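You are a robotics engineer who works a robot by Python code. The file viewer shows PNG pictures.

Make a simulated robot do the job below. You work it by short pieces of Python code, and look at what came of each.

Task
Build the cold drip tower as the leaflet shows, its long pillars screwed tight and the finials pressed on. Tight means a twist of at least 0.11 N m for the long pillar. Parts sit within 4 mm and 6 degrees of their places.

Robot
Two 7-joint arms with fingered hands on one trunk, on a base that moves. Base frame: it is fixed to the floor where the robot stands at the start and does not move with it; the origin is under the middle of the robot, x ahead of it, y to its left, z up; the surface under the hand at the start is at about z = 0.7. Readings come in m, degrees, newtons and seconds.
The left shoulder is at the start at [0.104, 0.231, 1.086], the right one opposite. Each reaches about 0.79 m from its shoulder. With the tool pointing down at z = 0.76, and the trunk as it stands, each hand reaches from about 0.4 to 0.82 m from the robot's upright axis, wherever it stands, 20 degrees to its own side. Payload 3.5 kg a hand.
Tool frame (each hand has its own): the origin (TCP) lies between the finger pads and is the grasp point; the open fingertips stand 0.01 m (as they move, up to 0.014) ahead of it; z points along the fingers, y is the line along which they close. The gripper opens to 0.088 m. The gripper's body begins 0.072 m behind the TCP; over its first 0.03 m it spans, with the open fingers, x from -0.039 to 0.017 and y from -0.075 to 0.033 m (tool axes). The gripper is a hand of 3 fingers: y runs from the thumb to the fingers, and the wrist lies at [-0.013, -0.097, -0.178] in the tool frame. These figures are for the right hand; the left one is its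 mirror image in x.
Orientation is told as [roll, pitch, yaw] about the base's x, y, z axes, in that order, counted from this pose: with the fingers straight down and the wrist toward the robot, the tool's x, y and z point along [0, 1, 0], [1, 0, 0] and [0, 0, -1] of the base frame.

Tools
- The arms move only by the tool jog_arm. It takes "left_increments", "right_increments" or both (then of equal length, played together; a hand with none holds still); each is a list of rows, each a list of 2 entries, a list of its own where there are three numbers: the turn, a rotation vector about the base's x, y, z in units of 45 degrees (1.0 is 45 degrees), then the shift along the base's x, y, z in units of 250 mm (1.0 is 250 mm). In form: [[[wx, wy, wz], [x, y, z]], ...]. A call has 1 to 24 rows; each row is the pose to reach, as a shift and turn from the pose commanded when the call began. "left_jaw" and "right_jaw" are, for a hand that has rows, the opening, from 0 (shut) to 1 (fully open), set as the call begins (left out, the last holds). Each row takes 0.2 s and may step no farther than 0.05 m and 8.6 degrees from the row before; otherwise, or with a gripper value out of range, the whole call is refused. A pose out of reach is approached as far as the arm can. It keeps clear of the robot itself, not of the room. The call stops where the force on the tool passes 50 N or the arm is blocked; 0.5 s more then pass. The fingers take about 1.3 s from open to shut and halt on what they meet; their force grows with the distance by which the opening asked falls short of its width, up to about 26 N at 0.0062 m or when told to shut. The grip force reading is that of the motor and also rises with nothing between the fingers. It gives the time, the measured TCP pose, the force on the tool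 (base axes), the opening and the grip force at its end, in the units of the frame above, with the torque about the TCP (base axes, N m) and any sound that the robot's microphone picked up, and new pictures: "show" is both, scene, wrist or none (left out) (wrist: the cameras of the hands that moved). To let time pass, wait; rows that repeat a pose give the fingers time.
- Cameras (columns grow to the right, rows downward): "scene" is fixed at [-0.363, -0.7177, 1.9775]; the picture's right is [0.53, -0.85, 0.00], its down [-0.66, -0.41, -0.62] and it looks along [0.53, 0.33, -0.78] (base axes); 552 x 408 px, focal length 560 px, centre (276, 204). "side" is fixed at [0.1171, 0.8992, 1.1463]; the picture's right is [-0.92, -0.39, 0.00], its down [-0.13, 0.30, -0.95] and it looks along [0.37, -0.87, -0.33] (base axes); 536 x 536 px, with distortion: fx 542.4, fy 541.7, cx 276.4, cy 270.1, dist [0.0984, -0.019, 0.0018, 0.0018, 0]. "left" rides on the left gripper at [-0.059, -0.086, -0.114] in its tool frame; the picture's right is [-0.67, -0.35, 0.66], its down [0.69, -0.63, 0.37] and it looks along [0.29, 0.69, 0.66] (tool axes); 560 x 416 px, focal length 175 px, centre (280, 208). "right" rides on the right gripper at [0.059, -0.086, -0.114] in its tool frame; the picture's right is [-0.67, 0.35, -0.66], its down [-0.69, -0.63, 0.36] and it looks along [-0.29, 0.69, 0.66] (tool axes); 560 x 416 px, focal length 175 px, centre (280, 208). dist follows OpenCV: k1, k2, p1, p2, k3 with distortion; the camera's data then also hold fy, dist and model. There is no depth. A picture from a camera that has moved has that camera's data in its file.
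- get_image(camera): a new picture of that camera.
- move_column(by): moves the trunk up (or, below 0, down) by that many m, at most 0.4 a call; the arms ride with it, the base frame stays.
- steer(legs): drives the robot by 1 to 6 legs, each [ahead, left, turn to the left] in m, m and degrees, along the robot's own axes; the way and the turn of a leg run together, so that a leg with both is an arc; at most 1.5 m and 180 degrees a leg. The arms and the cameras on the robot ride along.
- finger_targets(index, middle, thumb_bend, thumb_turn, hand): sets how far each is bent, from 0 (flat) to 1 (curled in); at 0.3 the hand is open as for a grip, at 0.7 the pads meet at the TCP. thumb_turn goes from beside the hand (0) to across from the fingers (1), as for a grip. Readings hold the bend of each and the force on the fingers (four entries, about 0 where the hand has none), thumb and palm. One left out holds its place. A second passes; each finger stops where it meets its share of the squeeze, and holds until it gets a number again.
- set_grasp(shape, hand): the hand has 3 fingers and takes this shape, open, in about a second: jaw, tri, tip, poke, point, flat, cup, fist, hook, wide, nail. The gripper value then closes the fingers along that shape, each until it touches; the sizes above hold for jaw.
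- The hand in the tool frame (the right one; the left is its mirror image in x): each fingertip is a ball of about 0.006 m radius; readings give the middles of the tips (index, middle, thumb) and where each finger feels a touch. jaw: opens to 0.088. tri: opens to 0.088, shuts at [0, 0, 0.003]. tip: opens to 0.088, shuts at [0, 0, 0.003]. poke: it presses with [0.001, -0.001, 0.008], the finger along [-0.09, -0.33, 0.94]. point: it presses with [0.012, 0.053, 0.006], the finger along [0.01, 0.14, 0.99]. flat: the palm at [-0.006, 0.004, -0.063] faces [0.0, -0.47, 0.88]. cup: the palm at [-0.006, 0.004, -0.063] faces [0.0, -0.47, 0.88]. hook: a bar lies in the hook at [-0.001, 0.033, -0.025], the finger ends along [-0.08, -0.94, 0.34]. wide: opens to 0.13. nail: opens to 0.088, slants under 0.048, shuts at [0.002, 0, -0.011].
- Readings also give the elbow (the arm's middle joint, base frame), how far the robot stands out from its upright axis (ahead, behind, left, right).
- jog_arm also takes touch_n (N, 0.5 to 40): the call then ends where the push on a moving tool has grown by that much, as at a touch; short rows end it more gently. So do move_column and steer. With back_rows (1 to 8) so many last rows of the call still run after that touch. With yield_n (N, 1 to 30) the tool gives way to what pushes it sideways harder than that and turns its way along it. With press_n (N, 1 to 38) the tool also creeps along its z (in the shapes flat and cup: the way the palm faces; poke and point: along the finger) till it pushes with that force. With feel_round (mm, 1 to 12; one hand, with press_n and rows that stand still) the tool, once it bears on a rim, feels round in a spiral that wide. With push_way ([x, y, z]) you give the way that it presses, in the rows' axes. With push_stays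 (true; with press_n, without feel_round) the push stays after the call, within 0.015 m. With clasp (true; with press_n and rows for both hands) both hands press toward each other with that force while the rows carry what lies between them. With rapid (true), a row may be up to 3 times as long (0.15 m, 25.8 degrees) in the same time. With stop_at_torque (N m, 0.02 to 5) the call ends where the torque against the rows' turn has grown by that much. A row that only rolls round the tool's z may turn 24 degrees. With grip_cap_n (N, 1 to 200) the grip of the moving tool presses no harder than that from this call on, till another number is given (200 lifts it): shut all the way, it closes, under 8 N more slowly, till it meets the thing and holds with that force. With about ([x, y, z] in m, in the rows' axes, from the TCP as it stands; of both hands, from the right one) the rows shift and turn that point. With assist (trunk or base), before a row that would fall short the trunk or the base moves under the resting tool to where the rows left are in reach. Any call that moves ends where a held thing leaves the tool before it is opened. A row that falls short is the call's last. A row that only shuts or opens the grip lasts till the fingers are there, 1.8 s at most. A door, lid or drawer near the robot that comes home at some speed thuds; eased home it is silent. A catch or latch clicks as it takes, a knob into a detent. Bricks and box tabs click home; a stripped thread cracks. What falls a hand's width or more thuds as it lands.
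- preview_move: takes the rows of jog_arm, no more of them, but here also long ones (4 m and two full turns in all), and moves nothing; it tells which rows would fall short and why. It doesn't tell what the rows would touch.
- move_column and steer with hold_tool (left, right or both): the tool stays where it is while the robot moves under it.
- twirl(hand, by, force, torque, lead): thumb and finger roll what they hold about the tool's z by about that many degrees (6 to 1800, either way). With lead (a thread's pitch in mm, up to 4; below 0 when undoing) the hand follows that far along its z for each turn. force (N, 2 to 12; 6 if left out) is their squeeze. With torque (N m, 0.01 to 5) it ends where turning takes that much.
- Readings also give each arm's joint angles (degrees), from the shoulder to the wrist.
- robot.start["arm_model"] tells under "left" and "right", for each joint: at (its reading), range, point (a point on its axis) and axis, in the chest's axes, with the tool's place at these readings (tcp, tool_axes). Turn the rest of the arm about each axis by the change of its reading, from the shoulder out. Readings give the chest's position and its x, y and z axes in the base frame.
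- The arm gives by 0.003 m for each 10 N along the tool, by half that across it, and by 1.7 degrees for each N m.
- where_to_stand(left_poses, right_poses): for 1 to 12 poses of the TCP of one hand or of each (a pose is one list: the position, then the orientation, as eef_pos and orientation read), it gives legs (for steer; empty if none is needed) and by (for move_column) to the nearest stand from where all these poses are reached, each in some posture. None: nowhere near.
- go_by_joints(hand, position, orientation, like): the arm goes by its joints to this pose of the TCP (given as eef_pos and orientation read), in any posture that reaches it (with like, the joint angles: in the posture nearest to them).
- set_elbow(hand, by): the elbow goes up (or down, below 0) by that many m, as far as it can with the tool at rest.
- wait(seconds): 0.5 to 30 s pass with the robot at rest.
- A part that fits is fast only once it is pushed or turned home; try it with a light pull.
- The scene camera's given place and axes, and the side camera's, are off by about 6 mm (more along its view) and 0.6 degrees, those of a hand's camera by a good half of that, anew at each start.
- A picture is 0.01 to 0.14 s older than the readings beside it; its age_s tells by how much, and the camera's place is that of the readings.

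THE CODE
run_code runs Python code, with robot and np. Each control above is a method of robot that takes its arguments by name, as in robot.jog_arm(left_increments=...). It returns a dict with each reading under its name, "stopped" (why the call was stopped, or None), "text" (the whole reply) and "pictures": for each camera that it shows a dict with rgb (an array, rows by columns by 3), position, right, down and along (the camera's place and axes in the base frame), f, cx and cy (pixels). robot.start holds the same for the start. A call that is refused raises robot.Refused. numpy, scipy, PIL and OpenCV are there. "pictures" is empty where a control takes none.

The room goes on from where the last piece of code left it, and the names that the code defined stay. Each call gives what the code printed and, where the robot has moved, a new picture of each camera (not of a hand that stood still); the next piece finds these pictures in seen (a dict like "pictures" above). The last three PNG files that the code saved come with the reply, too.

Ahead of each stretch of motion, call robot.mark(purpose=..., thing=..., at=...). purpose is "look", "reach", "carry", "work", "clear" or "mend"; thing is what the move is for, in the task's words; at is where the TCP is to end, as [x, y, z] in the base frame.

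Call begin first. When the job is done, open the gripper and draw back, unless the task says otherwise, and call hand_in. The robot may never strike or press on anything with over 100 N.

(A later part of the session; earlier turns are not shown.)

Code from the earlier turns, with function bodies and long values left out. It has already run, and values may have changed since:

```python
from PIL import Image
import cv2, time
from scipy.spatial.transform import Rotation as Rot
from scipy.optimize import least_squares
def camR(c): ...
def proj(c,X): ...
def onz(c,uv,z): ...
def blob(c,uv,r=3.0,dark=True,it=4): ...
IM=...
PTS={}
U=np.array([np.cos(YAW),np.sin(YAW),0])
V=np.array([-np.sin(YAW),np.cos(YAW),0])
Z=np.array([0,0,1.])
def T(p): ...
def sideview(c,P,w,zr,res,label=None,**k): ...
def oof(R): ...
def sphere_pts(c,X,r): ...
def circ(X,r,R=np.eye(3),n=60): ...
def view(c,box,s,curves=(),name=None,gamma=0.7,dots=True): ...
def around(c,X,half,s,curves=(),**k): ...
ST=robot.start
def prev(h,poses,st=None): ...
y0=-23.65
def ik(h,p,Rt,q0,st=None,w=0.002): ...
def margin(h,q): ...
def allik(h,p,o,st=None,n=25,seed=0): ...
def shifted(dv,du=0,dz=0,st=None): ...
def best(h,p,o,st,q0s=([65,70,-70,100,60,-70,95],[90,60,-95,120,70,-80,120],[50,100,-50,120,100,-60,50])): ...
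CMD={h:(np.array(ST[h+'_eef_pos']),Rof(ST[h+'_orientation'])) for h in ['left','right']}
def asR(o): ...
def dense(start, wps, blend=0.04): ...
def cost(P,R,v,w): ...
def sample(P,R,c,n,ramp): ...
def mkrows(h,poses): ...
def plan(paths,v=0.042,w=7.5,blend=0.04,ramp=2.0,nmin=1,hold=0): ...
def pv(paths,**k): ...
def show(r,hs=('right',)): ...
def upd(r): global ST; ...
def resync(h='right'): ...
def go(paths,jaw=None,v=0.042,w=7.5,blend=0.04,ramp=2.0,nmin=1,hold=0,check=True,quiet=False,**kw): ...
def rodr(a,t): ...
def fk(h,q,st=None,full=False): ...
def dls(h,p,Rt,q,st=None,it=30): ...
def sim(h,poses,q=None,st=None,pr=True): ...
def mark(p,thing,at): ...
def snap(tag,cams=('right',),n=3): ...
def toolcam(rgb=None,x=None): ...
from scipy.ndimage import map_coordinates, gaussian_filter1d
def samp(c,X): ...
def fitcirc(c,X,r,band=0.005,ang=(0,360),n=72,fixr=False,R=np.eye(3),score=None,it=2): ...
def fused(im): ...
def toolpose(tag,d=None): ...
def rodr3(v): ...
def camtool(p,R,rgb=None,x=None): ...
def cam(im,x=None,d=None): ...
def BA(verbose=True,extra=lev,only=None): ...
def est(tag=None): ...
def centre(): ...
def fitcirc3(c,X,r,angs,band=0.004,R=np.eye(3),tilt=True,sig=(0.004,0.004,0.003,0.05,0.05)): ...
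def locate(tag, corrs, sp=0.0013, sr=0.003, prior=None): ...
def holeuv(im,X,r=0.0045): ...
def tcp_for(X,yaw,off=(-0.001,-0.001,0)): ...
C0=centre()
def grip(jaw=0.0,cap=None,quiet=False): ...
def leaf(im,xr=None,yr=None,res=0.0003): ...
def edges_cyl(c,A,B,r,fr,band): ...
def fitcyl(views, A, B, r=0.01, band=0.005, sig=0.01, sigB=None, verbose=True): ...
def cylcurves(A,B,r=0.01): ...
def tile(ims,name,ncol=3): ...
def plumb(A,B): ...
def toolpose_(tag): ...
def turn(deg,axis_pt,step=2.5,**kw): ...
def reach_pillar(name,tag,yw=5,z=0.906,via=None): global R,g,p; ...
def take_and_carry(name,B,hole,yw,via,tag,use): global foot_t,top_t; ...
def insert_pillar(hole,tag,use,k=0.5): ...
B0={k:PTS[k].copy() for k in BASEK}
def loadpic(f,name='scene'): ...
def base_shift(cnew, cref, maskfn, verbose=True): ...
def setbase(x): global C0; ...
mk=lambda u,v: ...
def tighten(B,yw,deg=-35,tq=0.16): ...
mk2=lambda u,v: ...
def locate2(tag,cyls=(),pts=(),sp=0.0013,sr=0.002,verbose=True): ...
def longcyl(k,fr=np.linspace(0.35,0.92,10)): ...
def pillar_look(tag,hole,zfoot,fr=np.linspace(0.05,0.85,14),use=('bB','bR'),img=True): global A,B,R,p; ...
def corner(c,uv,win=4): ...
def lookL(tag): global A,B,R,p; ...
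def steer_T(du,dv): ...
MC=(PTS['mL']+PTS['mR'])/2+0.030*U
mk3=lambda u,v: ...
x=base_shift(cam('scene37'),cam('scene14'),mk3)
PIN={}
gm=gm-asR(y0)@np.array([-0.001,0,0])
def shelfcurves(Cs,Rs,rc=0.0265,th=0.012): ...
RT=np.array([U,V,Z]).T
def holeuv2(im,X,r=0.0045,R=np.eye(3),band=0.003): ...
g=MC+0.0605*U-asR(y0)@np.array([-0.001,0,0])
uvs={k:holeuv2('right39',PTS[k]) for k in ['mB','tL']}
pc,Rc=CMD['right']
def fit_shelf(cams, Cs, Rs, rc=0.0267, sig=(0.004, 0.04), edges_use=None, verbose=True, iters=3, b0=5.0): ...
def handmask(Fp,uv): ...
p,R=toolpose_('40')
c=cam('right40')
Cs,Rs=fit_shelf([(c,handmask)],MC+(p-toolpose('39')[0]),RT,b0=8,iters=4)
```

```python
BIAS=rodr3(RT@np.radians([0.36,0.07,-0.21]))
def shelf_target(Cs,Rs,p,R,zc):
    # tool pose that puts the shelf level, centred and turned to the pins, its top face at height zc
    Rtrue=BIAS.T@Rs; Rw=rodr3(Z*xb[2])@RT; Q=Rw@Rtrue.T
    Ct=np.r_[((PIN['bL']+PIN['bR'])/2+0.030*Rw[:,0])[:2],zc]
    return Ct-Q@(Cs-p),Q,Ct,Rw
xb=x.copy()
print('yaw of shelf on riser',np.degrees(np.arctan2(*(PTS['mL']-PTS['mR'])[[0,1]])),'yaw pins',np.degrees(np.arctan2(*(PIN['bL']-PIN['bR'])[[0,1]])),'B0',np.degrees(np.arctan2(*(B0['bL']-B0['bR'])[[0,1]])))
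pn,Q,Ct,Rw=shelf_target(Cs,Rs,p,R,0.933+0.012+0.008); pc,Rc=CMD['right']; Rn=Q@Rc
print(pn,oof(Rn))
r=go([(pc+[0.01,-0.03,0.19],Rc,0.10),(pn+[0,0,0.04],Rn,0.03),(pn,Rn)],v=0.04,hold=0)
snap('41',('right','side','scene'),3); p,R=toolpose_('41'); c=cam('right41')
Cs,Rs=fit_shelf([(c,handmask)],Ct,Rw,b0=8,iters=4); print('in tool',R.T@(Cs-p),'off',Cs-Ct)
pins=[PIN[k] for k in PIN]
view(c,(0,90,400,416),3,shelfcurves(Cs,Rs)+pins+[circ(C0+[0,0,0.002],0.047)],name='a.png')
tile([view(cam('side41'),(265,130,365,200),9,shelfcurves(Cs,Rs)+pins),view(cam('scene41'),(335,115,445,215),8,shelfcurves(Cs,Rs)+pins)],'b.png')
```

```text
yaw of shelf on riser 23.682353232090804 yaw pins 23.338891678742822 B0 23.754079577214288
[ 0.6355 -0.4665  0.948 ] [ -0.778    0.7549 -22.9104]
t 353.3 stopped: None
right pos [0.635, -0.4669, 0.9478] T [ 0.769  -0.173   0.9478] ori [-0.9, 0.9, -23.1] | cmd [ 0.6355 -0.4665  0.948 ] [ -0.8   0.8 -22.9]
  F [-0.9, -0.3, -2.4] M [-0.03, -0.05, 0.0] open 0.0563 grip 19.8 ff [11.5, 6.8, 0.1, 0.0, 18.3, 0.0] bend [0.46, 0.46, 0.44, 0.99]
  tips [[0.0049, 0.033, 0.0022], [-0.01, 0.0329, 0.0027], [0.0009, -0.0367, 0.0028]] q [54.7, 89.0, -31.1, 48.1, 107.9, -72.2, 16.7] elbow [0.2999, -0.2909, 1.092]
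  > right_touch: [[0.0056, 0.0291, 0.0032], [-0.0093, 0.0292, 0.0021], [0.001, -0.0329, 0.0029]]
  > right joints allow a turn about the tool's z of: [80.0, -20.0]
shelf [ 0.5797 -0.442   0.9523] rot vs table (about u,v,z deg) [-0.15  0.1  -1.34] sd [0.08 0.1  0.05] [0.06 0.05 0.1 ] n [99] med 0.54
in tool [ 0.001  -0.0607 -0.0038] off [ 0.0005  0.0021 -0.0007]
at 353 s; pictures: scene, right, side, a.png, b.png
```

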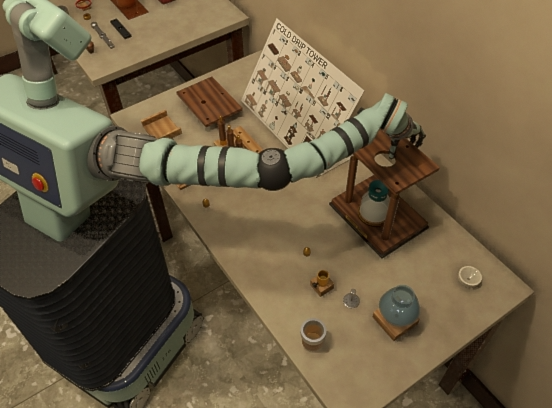

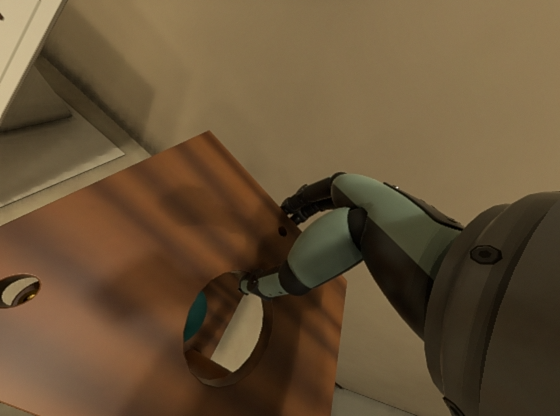

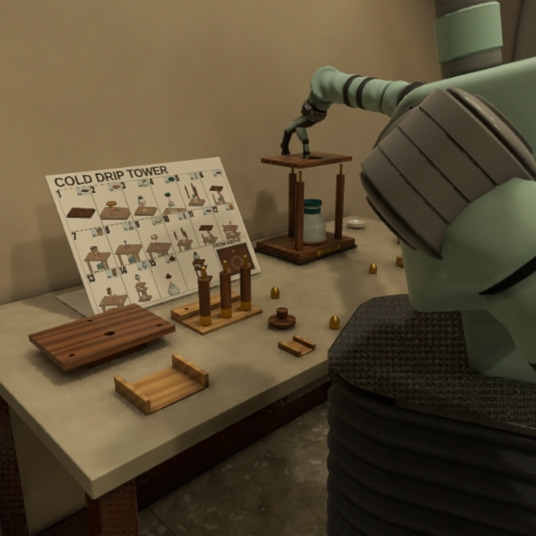

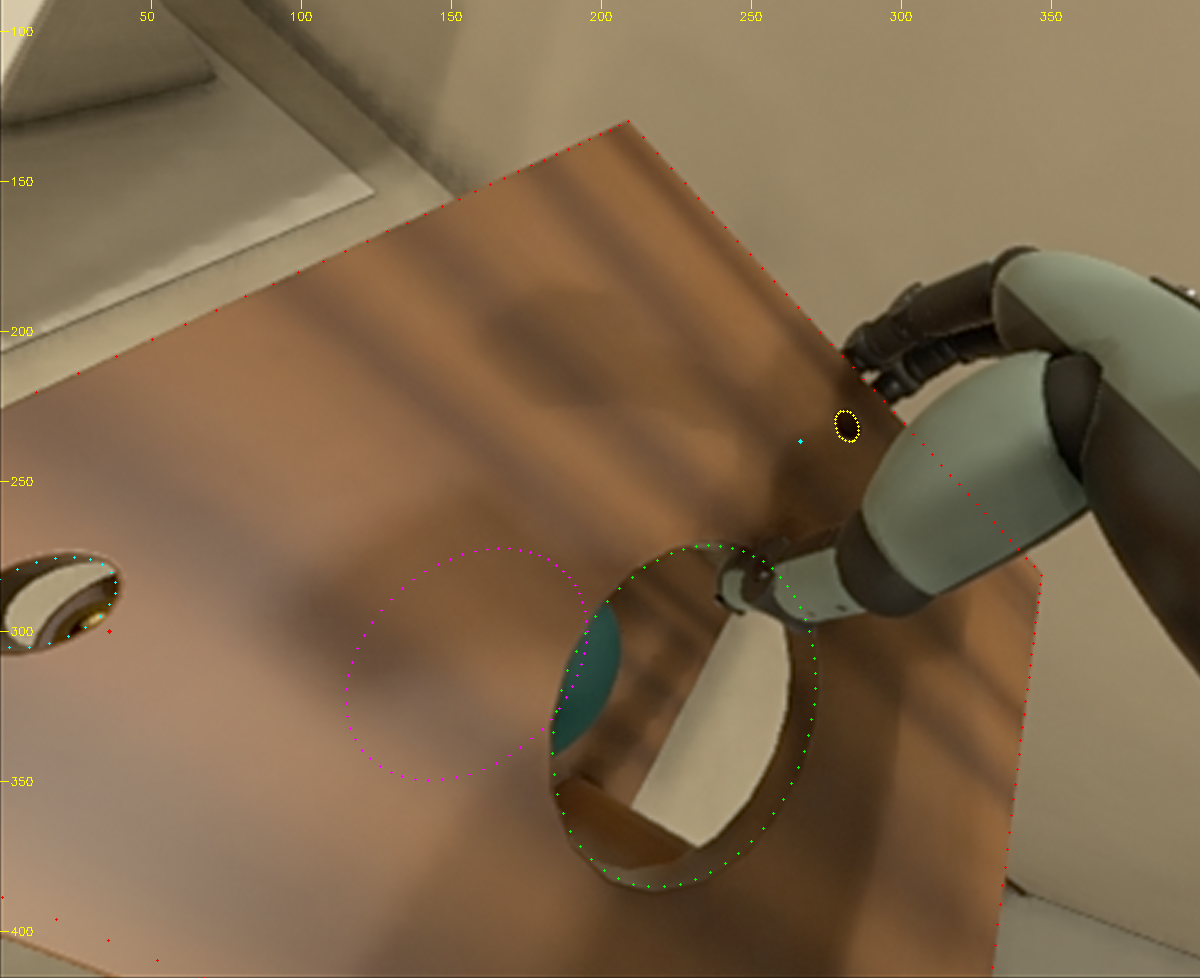

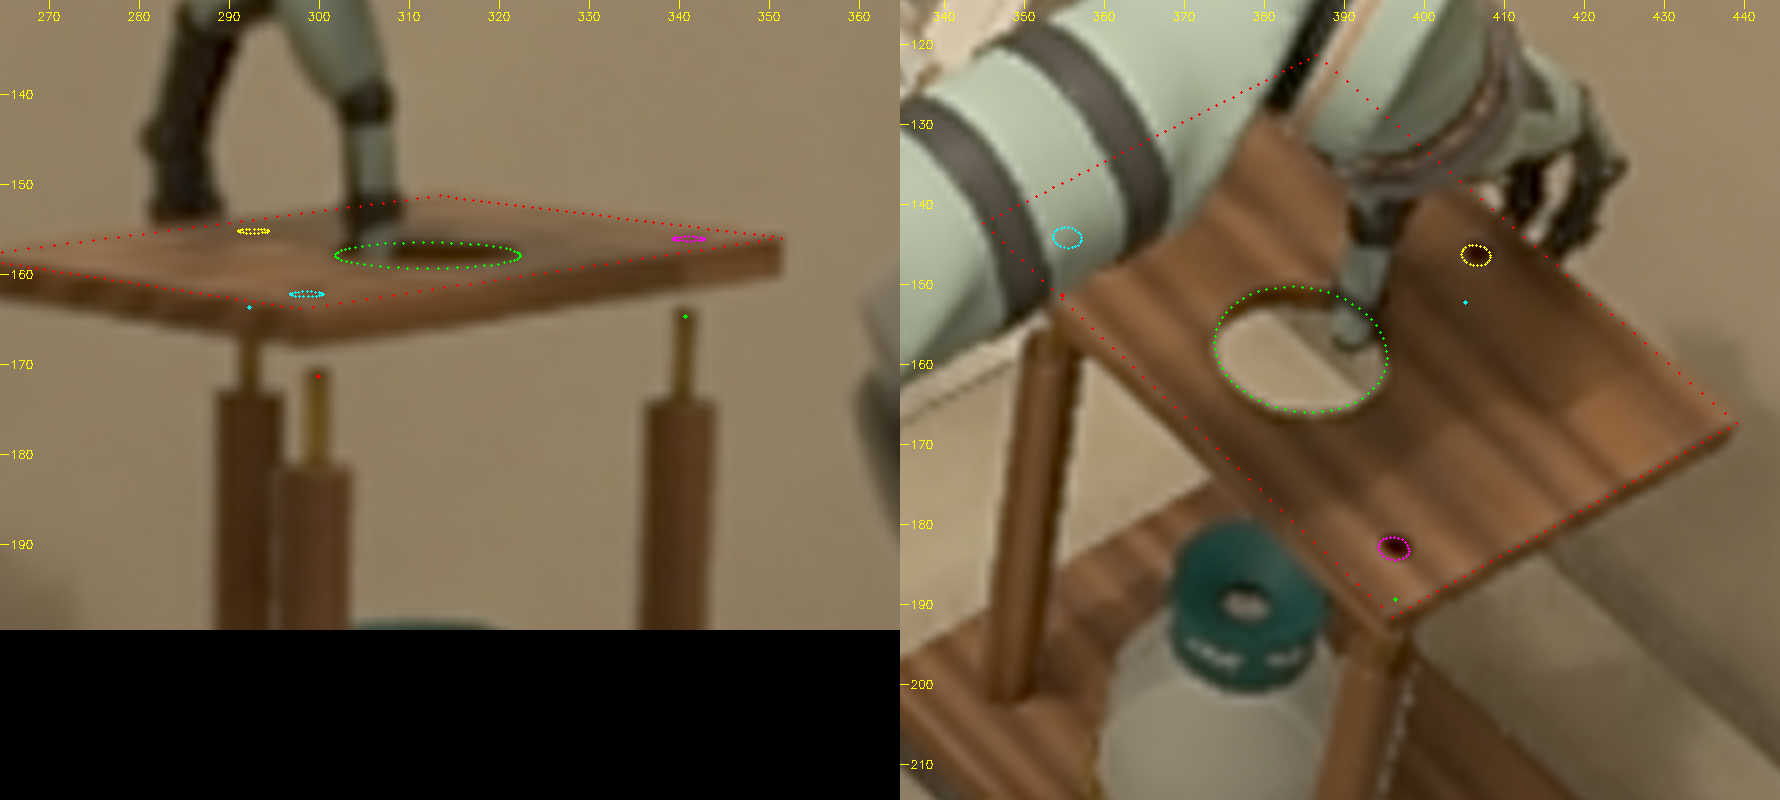

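```python
HOL={'bL':(-0.03,0.078),'bR':(-0.03,-0.078),'bB':(0.072,0)}
def shelf_report(tag,Cs,Rs,pins):
    cs=cam('scene'+tag); out={}
    for k,(a,b) in HOL.items():
        X=Cs+Rs@np.array([a,b,0]); s=f"{k}: model-pin {((X-pins[k])*1000).round(1)}"
        uv=proj(cs,X)[0]; g=cs['rgb'][int(round(uv[1])),int(round(uv[0]))].mean()
        if g<45:
            Xb=onz(cs,blob(cs,uv,2.5),X[2]); s+=f" scene blob-pin {((Xb-pins[k])[:2]*1000).round(1)}"; out[k]=Xb-X
        print(s)
    return out
o=shelf_report('41',Cs,Rs,PIN)
dd=np.mean(list(o.values()),0)*0.6; print(dd)
pn,Q,Ct,Rw=shelf_target(Cs+dd,Rs,p+dd,R,0.9335+0.012+0.002); pc,Rc=CMD['right']; print('cmd-actual',pc-(p+dd))
CMD['right']=(0.5*(pc+p+dd),Rc); Rn=Q@Rc
r=go([(pn,Rn)],v=0.003,w=0.7,ramp=1,hold=1)
snap('42',('right','side','scene'),3); p,R=toolpose_('42'); c=cam('right42')
Cs,Rs=fit_shelf([(c,handmask)],Ct,Rw,b0=6,iters=4); print('in tool',R.T@(Cs-p),'off',Cs-Ct)
o=shelf_report('42',Cs,Rs,PIN)
tile([view(c,(0,260,80,330),7,shelfcurves(Cs,Rs)+pins),view(cam('side42'),(265,140,365,190),12,shelfcurves(Cs,Rs)+pins)],'a.png')
```

```text
bL: model-pin [ 3.   2.1 22.5]
bR: model-pin [-1.2  3.8 22.9] scene blob-pin [0.3 3.4]
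bB: model-pin [-0.9  0.3 22.3] scene blob-pin [ 0.4 -0.1]
[ 0.0008 -0.0002  0.    ]
cmd-actual [-0.0004  0.0004  0.0005]
t 354.4 stopped: None
right pos [0.6358, -0.4695, 0.9432] T [ 0.7707 -0.175   0.9432] ori [-0.2, 0.8, -21.4] | cmd [ 0.6352 -0.4673  0.9427] [ -0.3   0.7 -21.4]
  F [0.3, -0.4, -2.0] M [0.0, -0.06, -0.02] open 0.0571 grip 19.7 ff [11.1, 6.7, 0.1, 0.1, 17.7, 0.1] bend [0.46, 0.45, 0.44, 1.0]
  tips [[0.0044, 0.032, 0.0029], [-0.01, 0.0329, 0.0027], [-0.0011, -0.0373, 0.0027]] q [54.4, 88.2, -30.2, 46.3, 109.5, -72.3, 13.3] elbow [0.3047, -0.2876, 1.0889]
  > right_touch: [[0.0053, 0.0305, 0.0031], [-0.0092, 0.0301, 0.0027], [-0.0011, -0.0337, 0.0032]]
  > right joints allow a turn about the tool's z of: [80.0, -20.0]
shelf [ 0.5793 -0.4454  0.9423] rot vs table (about u,v,z deg) [-2.55 -5.42  0.59] sd [0.2  0.19 0.07] [0.08 0.11 0.17] n [69] med 0.98
in tool [ 0.0021 -0.0616  0.0013] off [ 0.0001 -0.0013 -0.0052]
bL: model-pin [-0.  -1.4  6.3]
bR: model-pin [ 0.4 -1.6 13.3]
bB: model-pin [-0.5 -0.7 19.2] scene blob-pin [-0.3 -1.7]
at 354 s; pictures: scene, right, side, a.png
```

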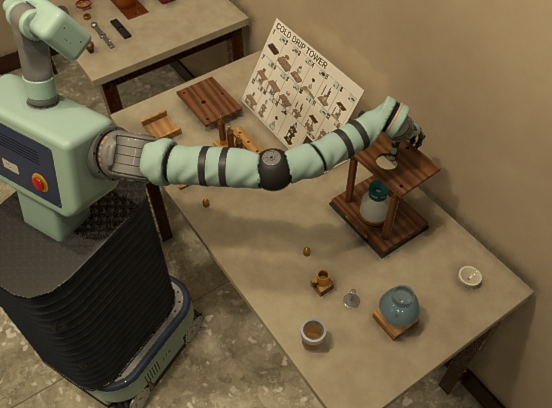

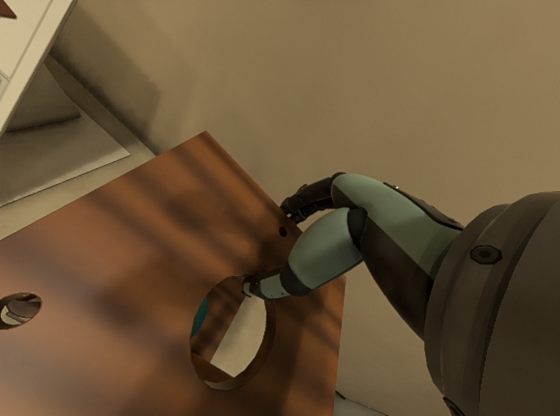

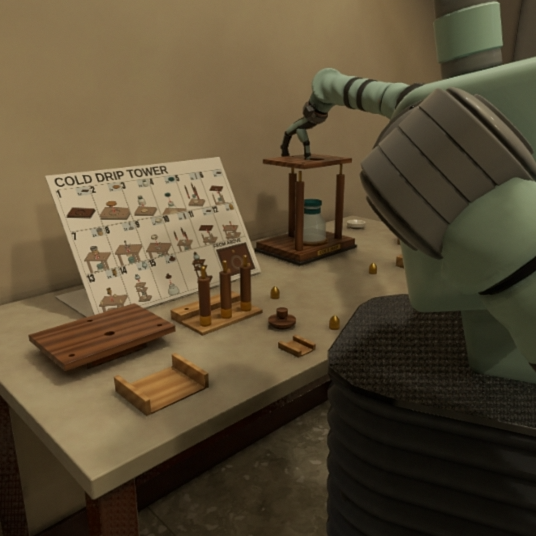

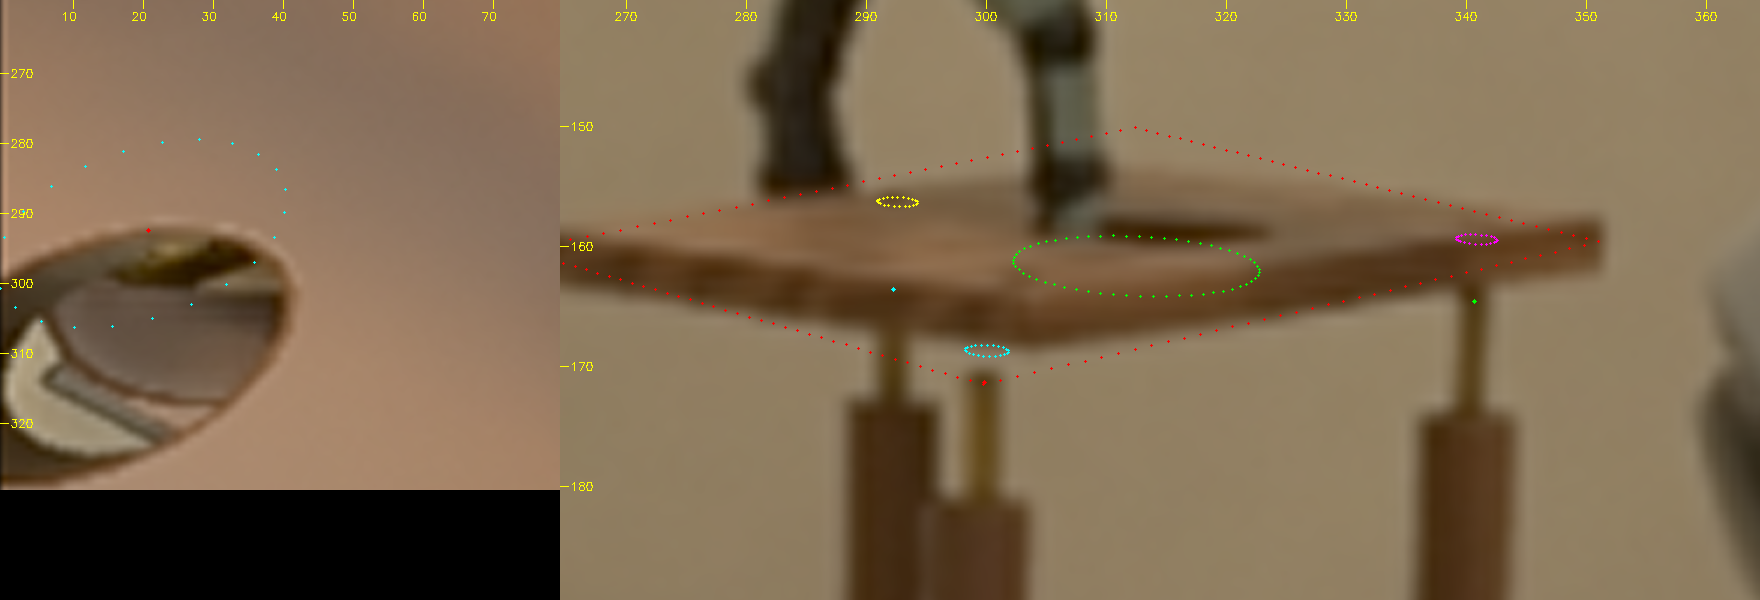

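```python
def fit_shelf_multi(tag,Cg,Rg,rc=0.0267,pivot=0.06,yaws=(-4,-2,0,2,4),mask=handmask):
    c=cam('right'+tag); best=None
    import io,contextlib
    for yw in yaws:
        Qy=rodr3(Z*np.radians(yw)); pv_=Cg+pivot*Rg[:,0]; s=io.StringIO()
        with contextlib.redirect_stdout(s): Cs,Rs=fit_shelf([(c,mask)],pv_+Qy@(Cg-pv_),Qy@Rg,rc=rc,b0=6,iters=4)
        t=s.getvalue(); n=int(t.split('n [')[-1].split(']')[0]); med=float(t.split('med')[-1]); sc=n/(0.5+med)
        if best is None or sc>best[0]: best=(sc,Cs,Rs,t)
    print(best[3].strip()); return best[1],best[2]
Cs,Rs=fit_shelf_multi('42',Ct,Rw); print('in tool',R.T@(Cs-p),'off',Cs-Ct)
o=shelf_report('42',Cs,Rs,PIN)
tile([view(c,(0,90,400,416),2,shelfcurves(Cs,Rs)+pins),view(cam('side42'),(255,140,365,190),9,shelfcurves(Cs,Rs)+pins)],'a.png')
```

```text
shelf [ 0.5785 -0.4503  0.9477] rot vs table (about u,v,z deg) [1.35 0.25 3.01] sd [0.08 0.1  0.05] [0.07 0.06 0.1 ] n [100] med 0.52
in tool [-0.0028 -0.0607 -0.0041] off [-0.0007 -0.0062  0.0002]
bL: model-pin [-4.6 -6.1 20. ]
bR: model-pin [ 2.2 -8.9 16.3] scene blob-pin [ 3.2 -7.2]
bB: model-pin [ 0.1 -3.1 17.6] scene blob-pin [ 1.3 -1.3]
at 354 s; pictures: a.png
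```

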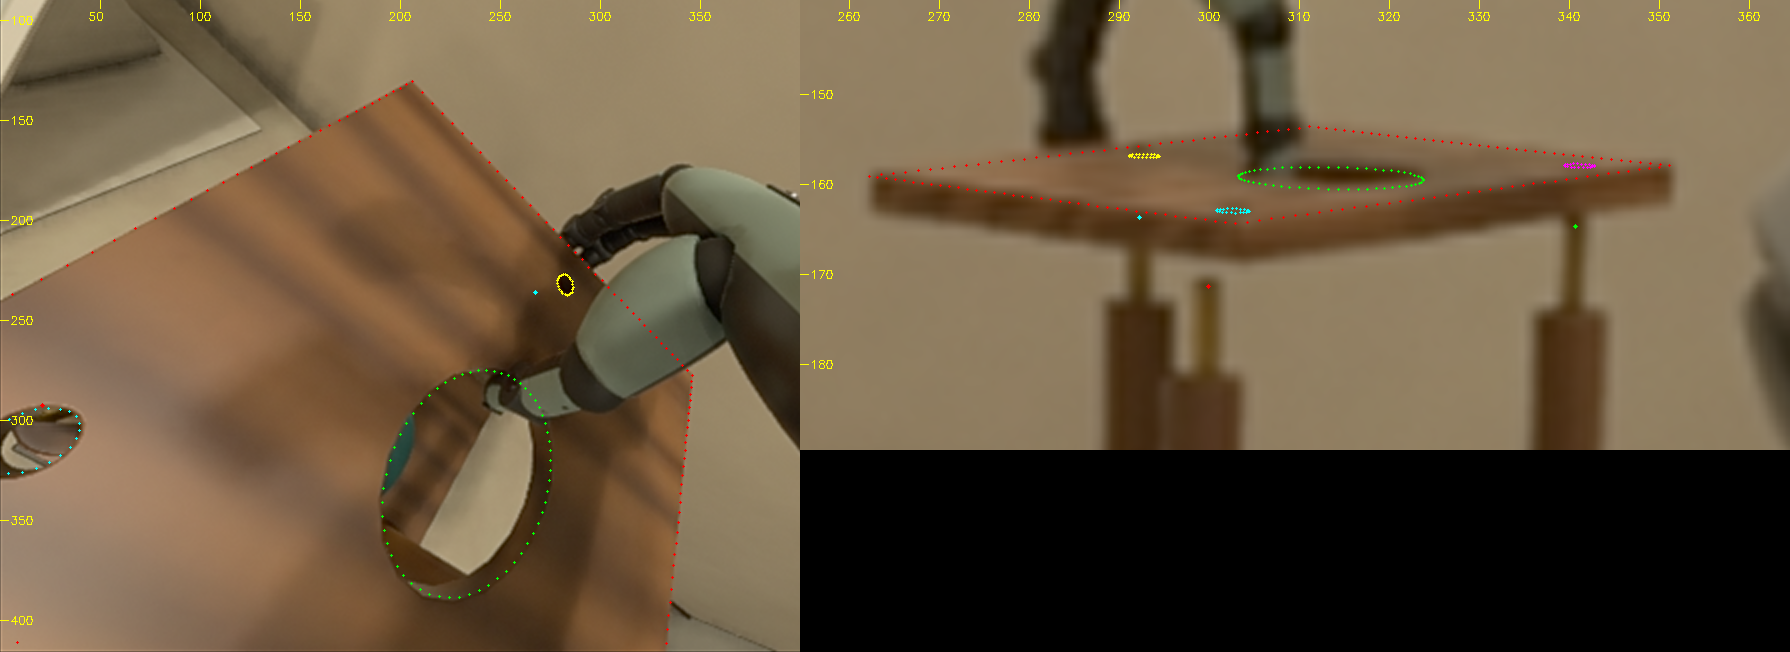

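```python
def armmask(tag,name):
    a=IM[name+tag][1]['rgb']
    green=(a[...,1]>a[...,0]*0.97)|((a.max(2)-a.min(2))<0.22*a.max(2))
    bad=cv2.dilate(green.astype(np.uint8),np.ones((5,5),np.uint8))>0
    return lambda Fp,uv: ~bad[np.clip(np.round(uv[:,1]).astype(int),0,a.shape[0]-1),np.clip(np.round(uv[:,0]).astype(int),0,a.shape[1]-1)]
def fixed_fit(tag,Cs,Rs,rc=0.0267):
    ms=armmask(tag,'scene'); md=armmask(tag,'side')
    m1=lambda Fp,uv: ms(Fp,uv)&(np.abs(np.hypot(Fp[:,0]+0.03,np.abs(Fp[:,1])-0.078)-0.0046)>0.001)&(np.hypot(Fp[:,0]-0.072,Fp[:,1])>0.006)&(Fp[:,0]>-0.048)&(Fp[:,1]>-0.098)
    m2=lambda Fp,uv: md(Fp,uv)&((Fp[:,0]>0.0899)|(Fp[:,1]<-0.098))
    return fit_shelf([(cam('scene'+tag),m1),(cam('side'+tag),m2)],Cs,Rs,rc=rc,sig=(0.002,0.002),b0=1.8,iters=2)
C2,R2=fixed_fit('42',Cs,Rs); print('fixed-hand',(C2-Cs)*1000)
p41,R41=toolpose('41'); Ca,Ra=fit_shelf([(cam('right41'),handmask)],Cs+[0.001,0.008,0.005],Rw@rodr3(Z*-0.03),b0=8,iters=4); Cb,Rb=fixed_fit('41',Ca,Ra); print('fixed-hand 41',(Cb-Ca)*1000)
tile([view(cam('scene42'),(345,125,445,200),11,shelfcurves(C2,R2)+pins)],'a.png')
```

```text
shelf [ 0.5765 -0.4492  0.9482] rot vs table (about u,v,z deg) [ 1.63 -0.39  3.  ] sd [0.11 0.2  0.12] [0.38 0.44 0.27] n [51, 44] med 0.64
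fixed-hand [-1.9999  1.1112  0.5306]
shelf [ 0.5797 -0.442   0.9523] rot vs table (about u,v,z deg) [-0.15  0.1  -1.33] sd [0.08 0.1  0.06] [0.07 0.05 0.1 ] n [99] med 0.57
shelf [ 0.5785 -0.4427  0.9524] rot vs table (about u,v,z deg) [ 0.15 -0.55 -1.36] sd [0.11 0.2  0.12] [0.36 0.34 0.28] n [52, 45] med 0.51
fixed-hand 41 [-1.194  -0.6992  0.1009]
at 354 s; pictures: a.png
```

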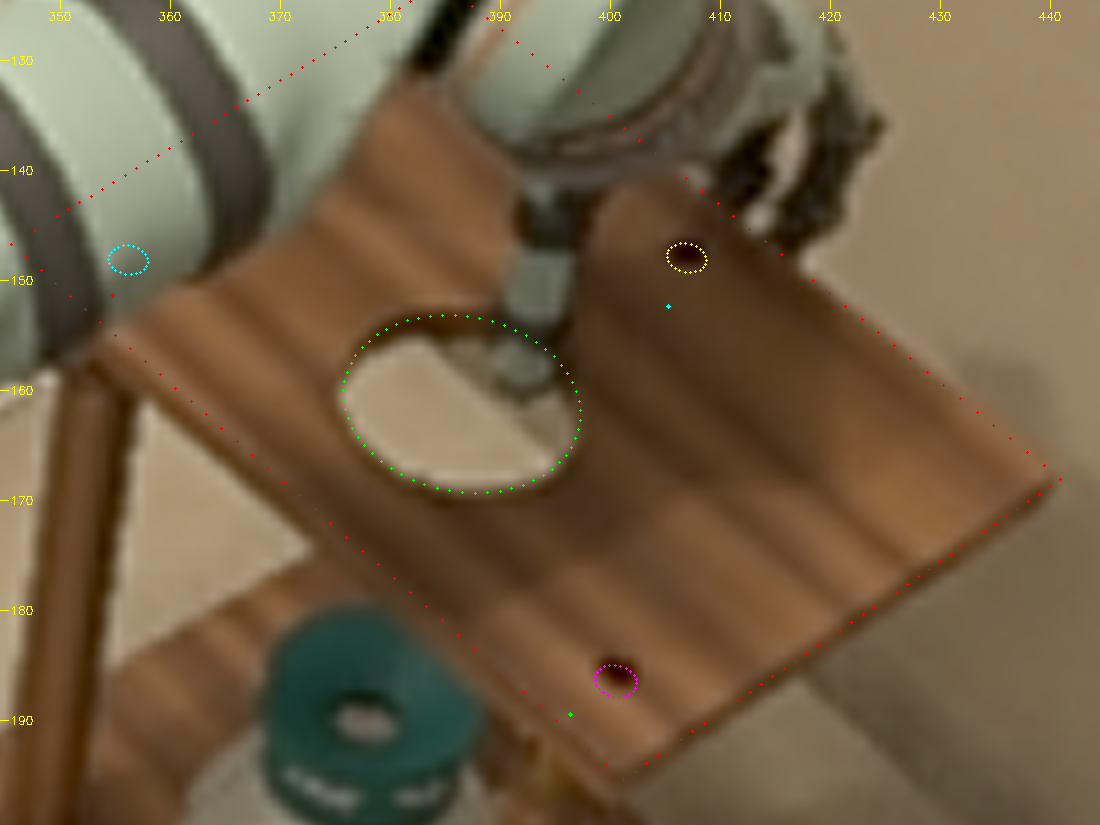

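```python
dd=np.array([-0.0002,0.0012,0])
pn,Q,Ct,Rw=shelf_target(Cs+dd,Rs,p+dd,R,0.9335+0.012+0.0015); pc,Rc=CMD['right']; print('cmd-actual',pc-(p+dd))
CMD['right']=(0.5*(pc+p+dd),Rc); Rn=Q@Rc
r=go([(pn,Rn)],v=0.001,w=0.35,ramp=3,hold=1)
def shelf_look(tag,Cg,Rg,pins_,rc=0.0267,pivot=0.06,box=(255,135,365,190)):
    global p,R,Cs,Rs
    snap(tag,('right','side','scene'),3); p,R=toolpose_(tag); c=cam('right'+tag)
    Cs,Rs=fit_shelf_multi(tag,Cg,Rg,rc,pivot); print('in tool',R.T@(Cs-p),'off',Cs-Cg)
    o=shelf_report(tag,Cs,Rs,pins_); pl_=[pins_[k] for k in pins_]
    tile([view(c,(0,90,400,416),2,shelfcurves(Cs,Rs,rc)+pl_),view(cam('side'+tag),box,9,shelfcurves(Cs,Rs,rc)+pl_)],'a.png')
    return o
o=shelf_look('43',Ct,Rw,PIN)
```

```text
cmd-actual [-0.0006  0.0013 -0.    ]
t 357.4 stopped: None
right pos [0.6356, -0.4668, 0.941] T [ 0.7695 -0.1726  0.941 ] ori [-1.3, 0.9, -24.4] | cmd [ 0.6356 -0.4664  0.9422] [ -1.3   0.5 -24.2]
  F [0.5, 0.2, -2.1] M [-0.04, -0.05, -0.01] open 0.057 grip 19.9 ff [11.5, 6.0, 0.1, 0.0, 17.4, 0.0] bend [0.46, 0.45, 0.44, 0.99]
  tips [[0.0044, 0.032, 0.0029], [-0.01, 0.0329, 0.0027], [0.0003, -0.0363, 0.0027]] q [53.3, 89.4, -31.6, 49.9, 106.7, -70.7, 19.2] elbow [0.296, -0.2865, 1.0947]
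  > right_touch: [[0.005, 0.0303, 0.0033], [-0.0101, 0.0303, 0.0026], [-0.0003, -0.0334, 0.0027]]
  > right joints allow a turn about the tool's z of: [80.0, -20.0]
shelf [ 0.5797 -0.4429  0.9462] rot vs table (about u,v,z deg) [ 0.45  0.06 -0.71] sd [0.09 0.1  0.05] [0.07 0.07 0.11] n [99] med 0.49
in tool [-0.0016 -0.0608 -0.004 ] off [ 0.0005  0.0012 -0.0008]
bL: model-pin [ 2.   1.3 17.2]
bR: model-pin [-0.6  2.3 16. ] scene blob-pin [0.7 3. ]
bB: model-pin [-0.5  0.1 16.3] scene blob-pin [0.6 1.3]
at 357 s; pictures: scene, right, side, a.png
```

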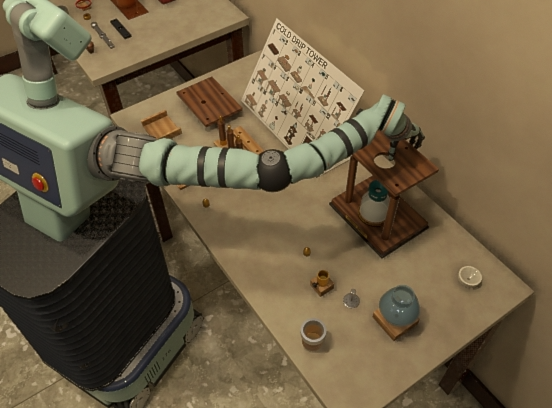

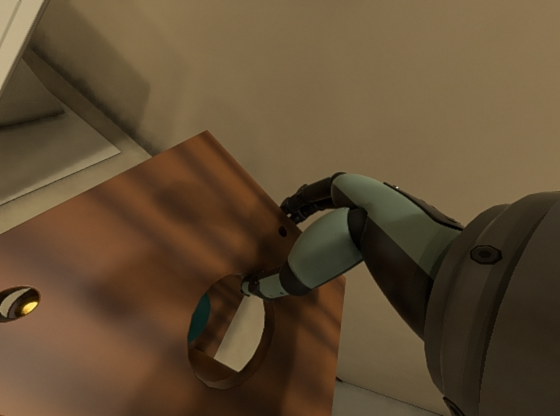

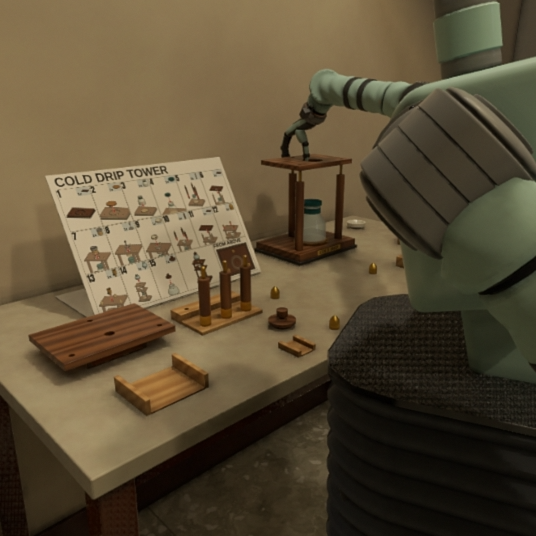

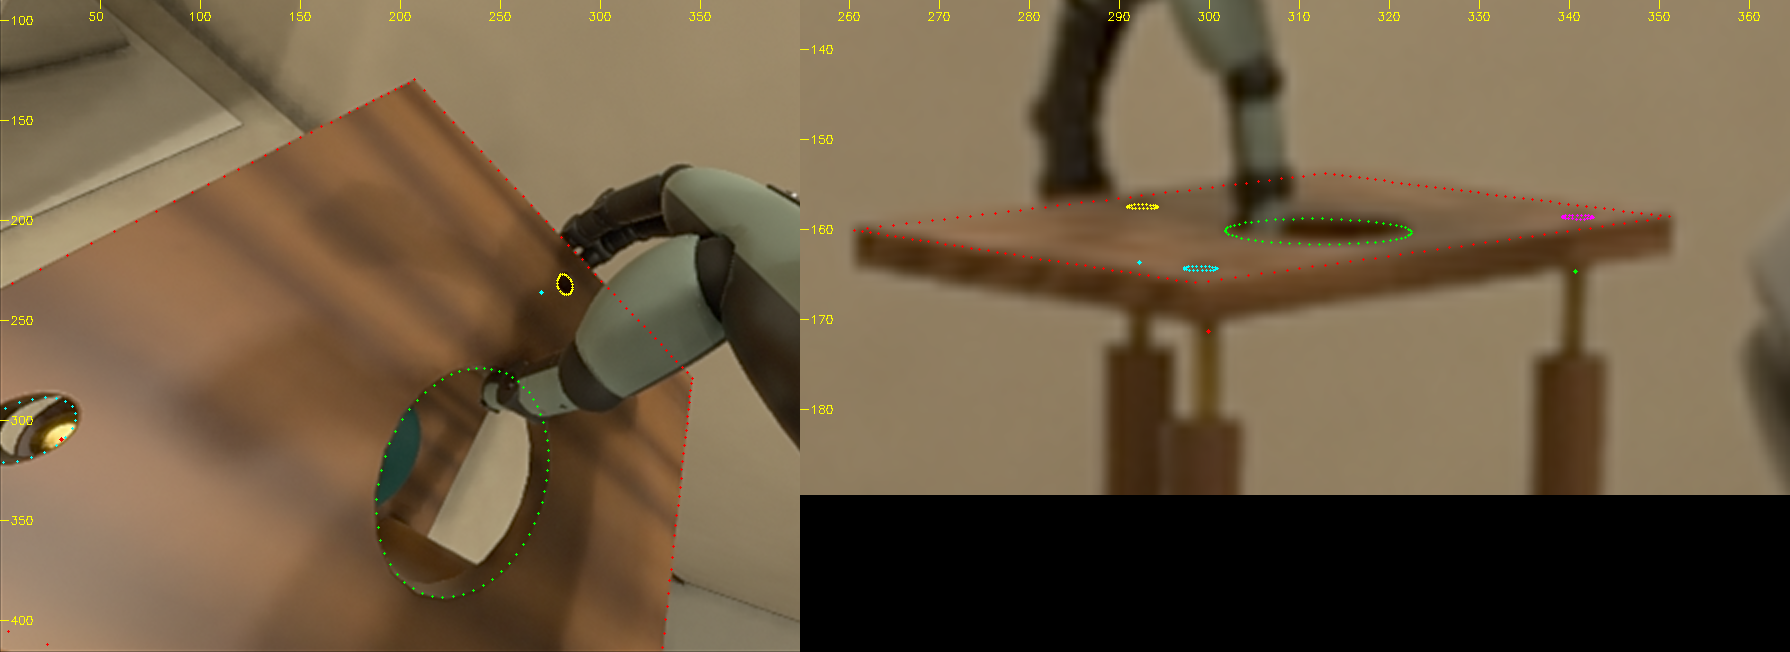

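```python
pc,Rc=CMD['right']; Q=rodr3(Z*np.radians(0.5)); piv=PIN['bB']
p1=piv+Q@(pc-piv)+[0,-0.0008,0]; Rn=Q@Rc
mark('carry','middle shelf',p1-[0,0,0.030])
r=go([(p1,Rn),(p1+[0,0,-0.009],Rn)],v=0.0015,w=0.25,ramp=1,blend=0.0005,touch_n=4)
o=shelf_look('44',Ct-[0,0,0.009],Rw,PIN)
```

```text
t 359.8 stopped: stopped in row 9 (right hand): the force on the tool changed by as much as was asked; the commanded pose now lies on the row's line, as far along as the tool got
right pos [0.634, -0.4668, 0.9364] T [ 0.768  -0.1733  0.9364] ori [-1.2, 1.1, -24.0] | cmd [ 0.634  -0.4668  0.9364] [ -1.2   1.1 -24. ]
  F [2.0, -1.7, -0.5] M [0.04, 0.12, -0.08] open 0.0564 grip 19.8 ff [12.3, 6.8, 0.0, 0.0, 17.2, 0.0] bend [0.46, 0.45, 0.44, 0.99]
  tips [[0.0049, 0.0329, 0.0025], [-0.01, 0.0329, 0.0027], [0.0013, -0.0353, 0.0024]] q [52.8, 89.0, -31.4, 49.6, 106.9, -70.5, 18.5] elbow [0.2983, -0.2905, 1.092]
  > right_touch: [[0.0049, 0.0301, 0.0029], [-0.0102, 0.0304, 0.0033], [0.0, -0.033, 0.0029]]
  > right joints allow a turn about the tool's z of: [80.0, -20.0]
  > stopped in row 9 (right hand): the force on the tool changed by as much as was asked; the commanded pose now lies on the row's line, as far along as the tool got
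shelf [ 0.5793 -0.4418  0.9427] rot vs table (about u,v,z deg) [-0.03  1.64 -1.33] sd [0.09 0.1  0.05] [0.07 0.06 0.1 ] n [96] med 0.57
in tool [-0.0002 -0.0603 -0.0056] off [0.0001 0.0022 0.0047]
bL: model-pin [ 2.6  2.2 13.8]
bR: model-pin [-1.6  3.9 13.9] scene blob-pin [0.3 4.5]
bB: model-pin [-1.3  0.4 10.7] scene blob-pin [1.  0.5]
at 360 s; pictures: scene, right, side, a.png
```

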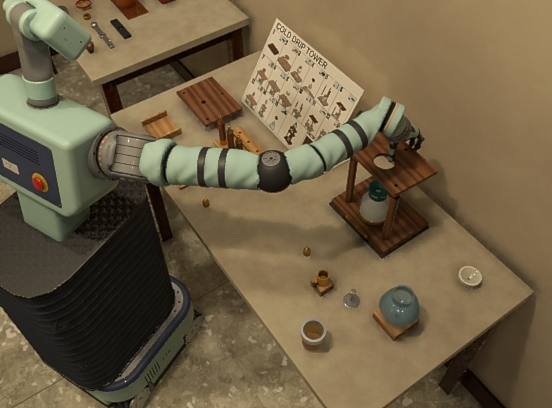

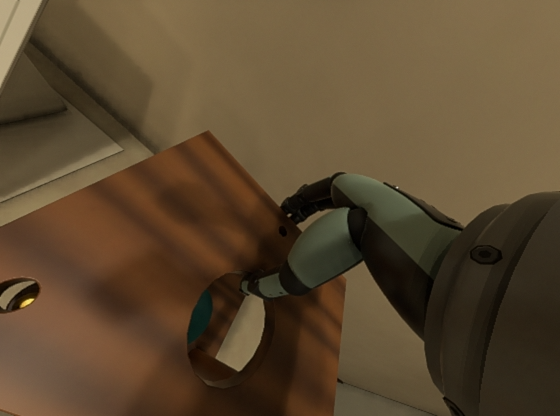

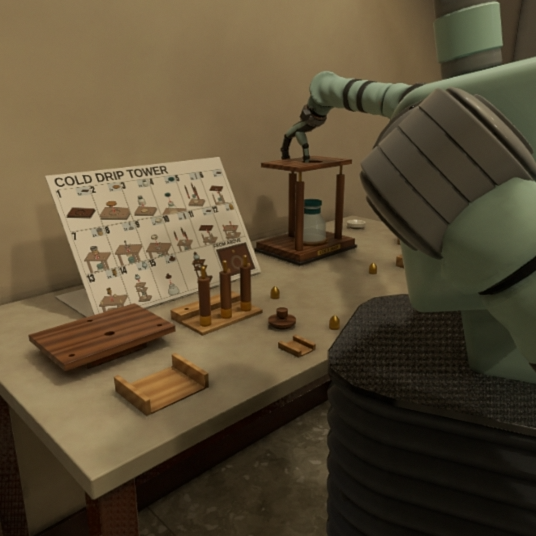

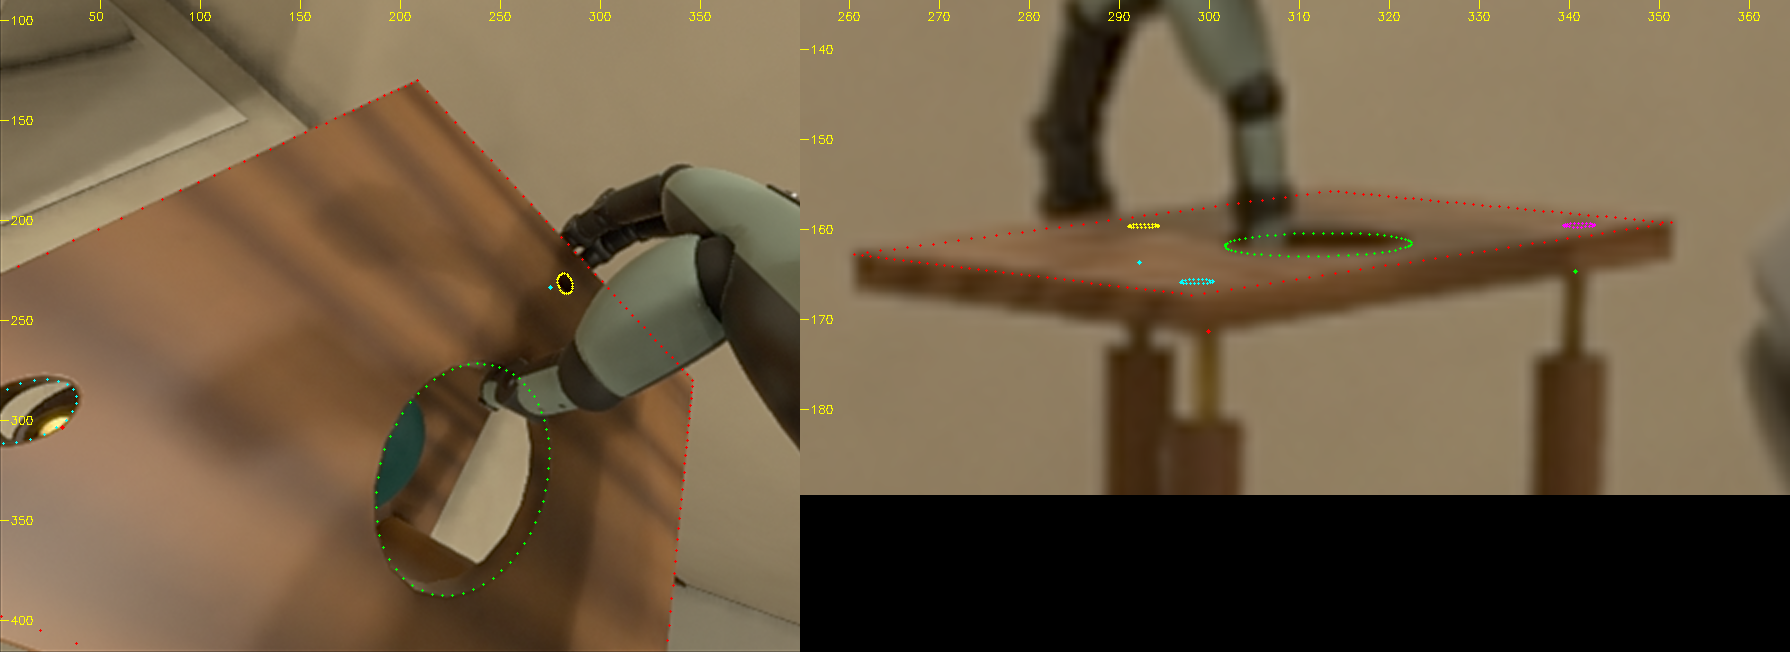

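```python
print(CMD['right'][0], oof(CMD['right'][1]))
print(PIN)
```

```text
[ 0.634  -0.4668  0.9364] [ -1.2   1.1 -24. ]
{'bL': array([ 0.5825, -0.3607,  0.9297]), 'bR': array([ 0.5207, -0.5038,  0.9297]), 'bB': array([ 0.6458, -0.4726,  0.9299])}
at 360 s; pictures: none, as the robot has not moved
```

```python
o=shelf_look('45',Cs,Rs,PIN)
```

```text
shelf [ 0.5793 -0.4419  0.9427] rot vs table (about u,v,z deg) [-0.03  1.68 -1.33] sd [0.09 0.1  0.06] [0.08 0.06 0.11] n [96] med 0.52
in tool [-0.0003 -0.0603 -0.0056] off [ 0. -0.  0.]
bL: model-pin [ 2.6  2.2 13.8]
bR: model-pin [-1.6  3.9 14. ] scene blob-pin [0.3 4.5]
bB: model-pin [-1.3  0.4 10.7] scene blob-pin [1.1 0.5]
at 360 s; pictures: a.png
```

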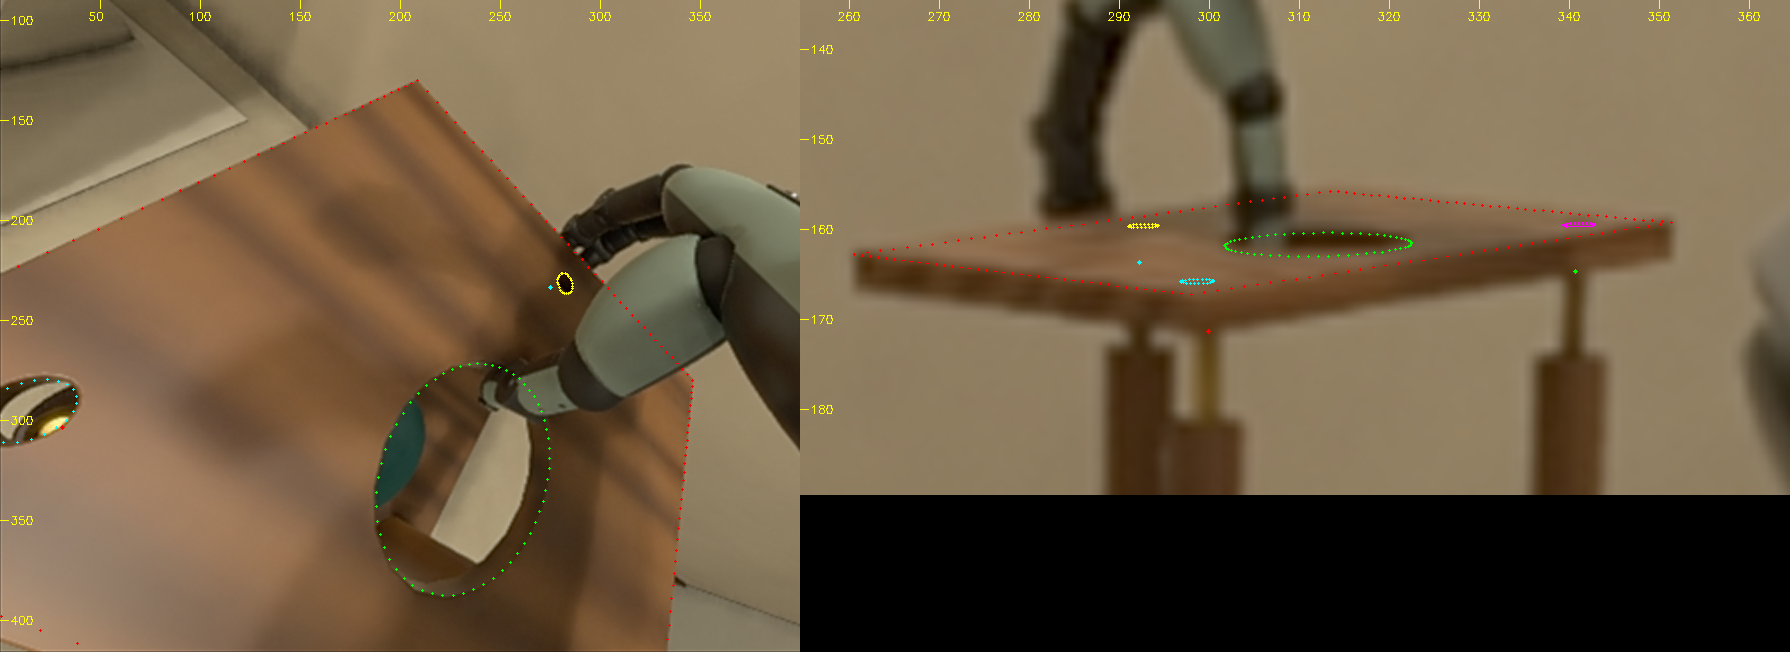

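```python
mark('carry','middle shelf',CMD['right'][0])
r=turn(2.1,np.r_[PIN['bB'][:2],0.93],step=0.55)
o=shelf_look('46',Cs,Rs,PIN)
```

```text
t 360.7 stopped: None
right pos [0.6353, -0.4683, 0.9368] T [ 0.7698 -0.1741  0.9368] ori [-1.2, 0.9, -21.7] | cmd [ 0.6338 -0.4672  0.9364] [ -1.2   1.1 -21.9]
  F [0.4, 1.0, -1.4] M [0.01, -0.05, -0.03] open 0.0564 grip 19.9 ff [11.7, 6.1, 0.0, 0.1, 18.0, 0.0] bend [0.46, 0.45, 0.44, 0.99]
  tips [[0.0049, 0.0329, 0.0025], [-0.01, 0.0329, 0.0027], [0.0013, -0.0353, 0.0024]] q [52.8, 88.5, -30.4, 48.1, 108.2, -70.7, 14.5] elbow [0.3013, -0.2892, 1.0847]
  > right_touch: [[0.0048, 0.0291, 0.0036], [-0.0096, 0.0309, 0.0047], [0.0018, -0.0326, 0.0027]]
  > right joints allow a turn about the tool's z of: [80.0, -20.0]
shelf [ 0.579  -0.4457  0.9418] rot vs table (about u,v,z deg) [1.51 0.26 0.6 ] sd [0.08 0.1  0.07] [0.08 0.07 0.11] n [97] med 0.56
in tool [ 0.0002 -0.0604 -0.004 ] off [-0.0003 -0.0039 -0.001 ]
bL: model-pin [-0.5 -1.5 14.3]
bR: model-pin [ 0.2 -1.9 10.1] scene blob-pin [ 0.3 -0.9]
bB: model-pin [-0.5 -1.3 11.6] scene blob-pin [-0.4 -1. ]
at 361 s; pictures: scene, side, a.png
```

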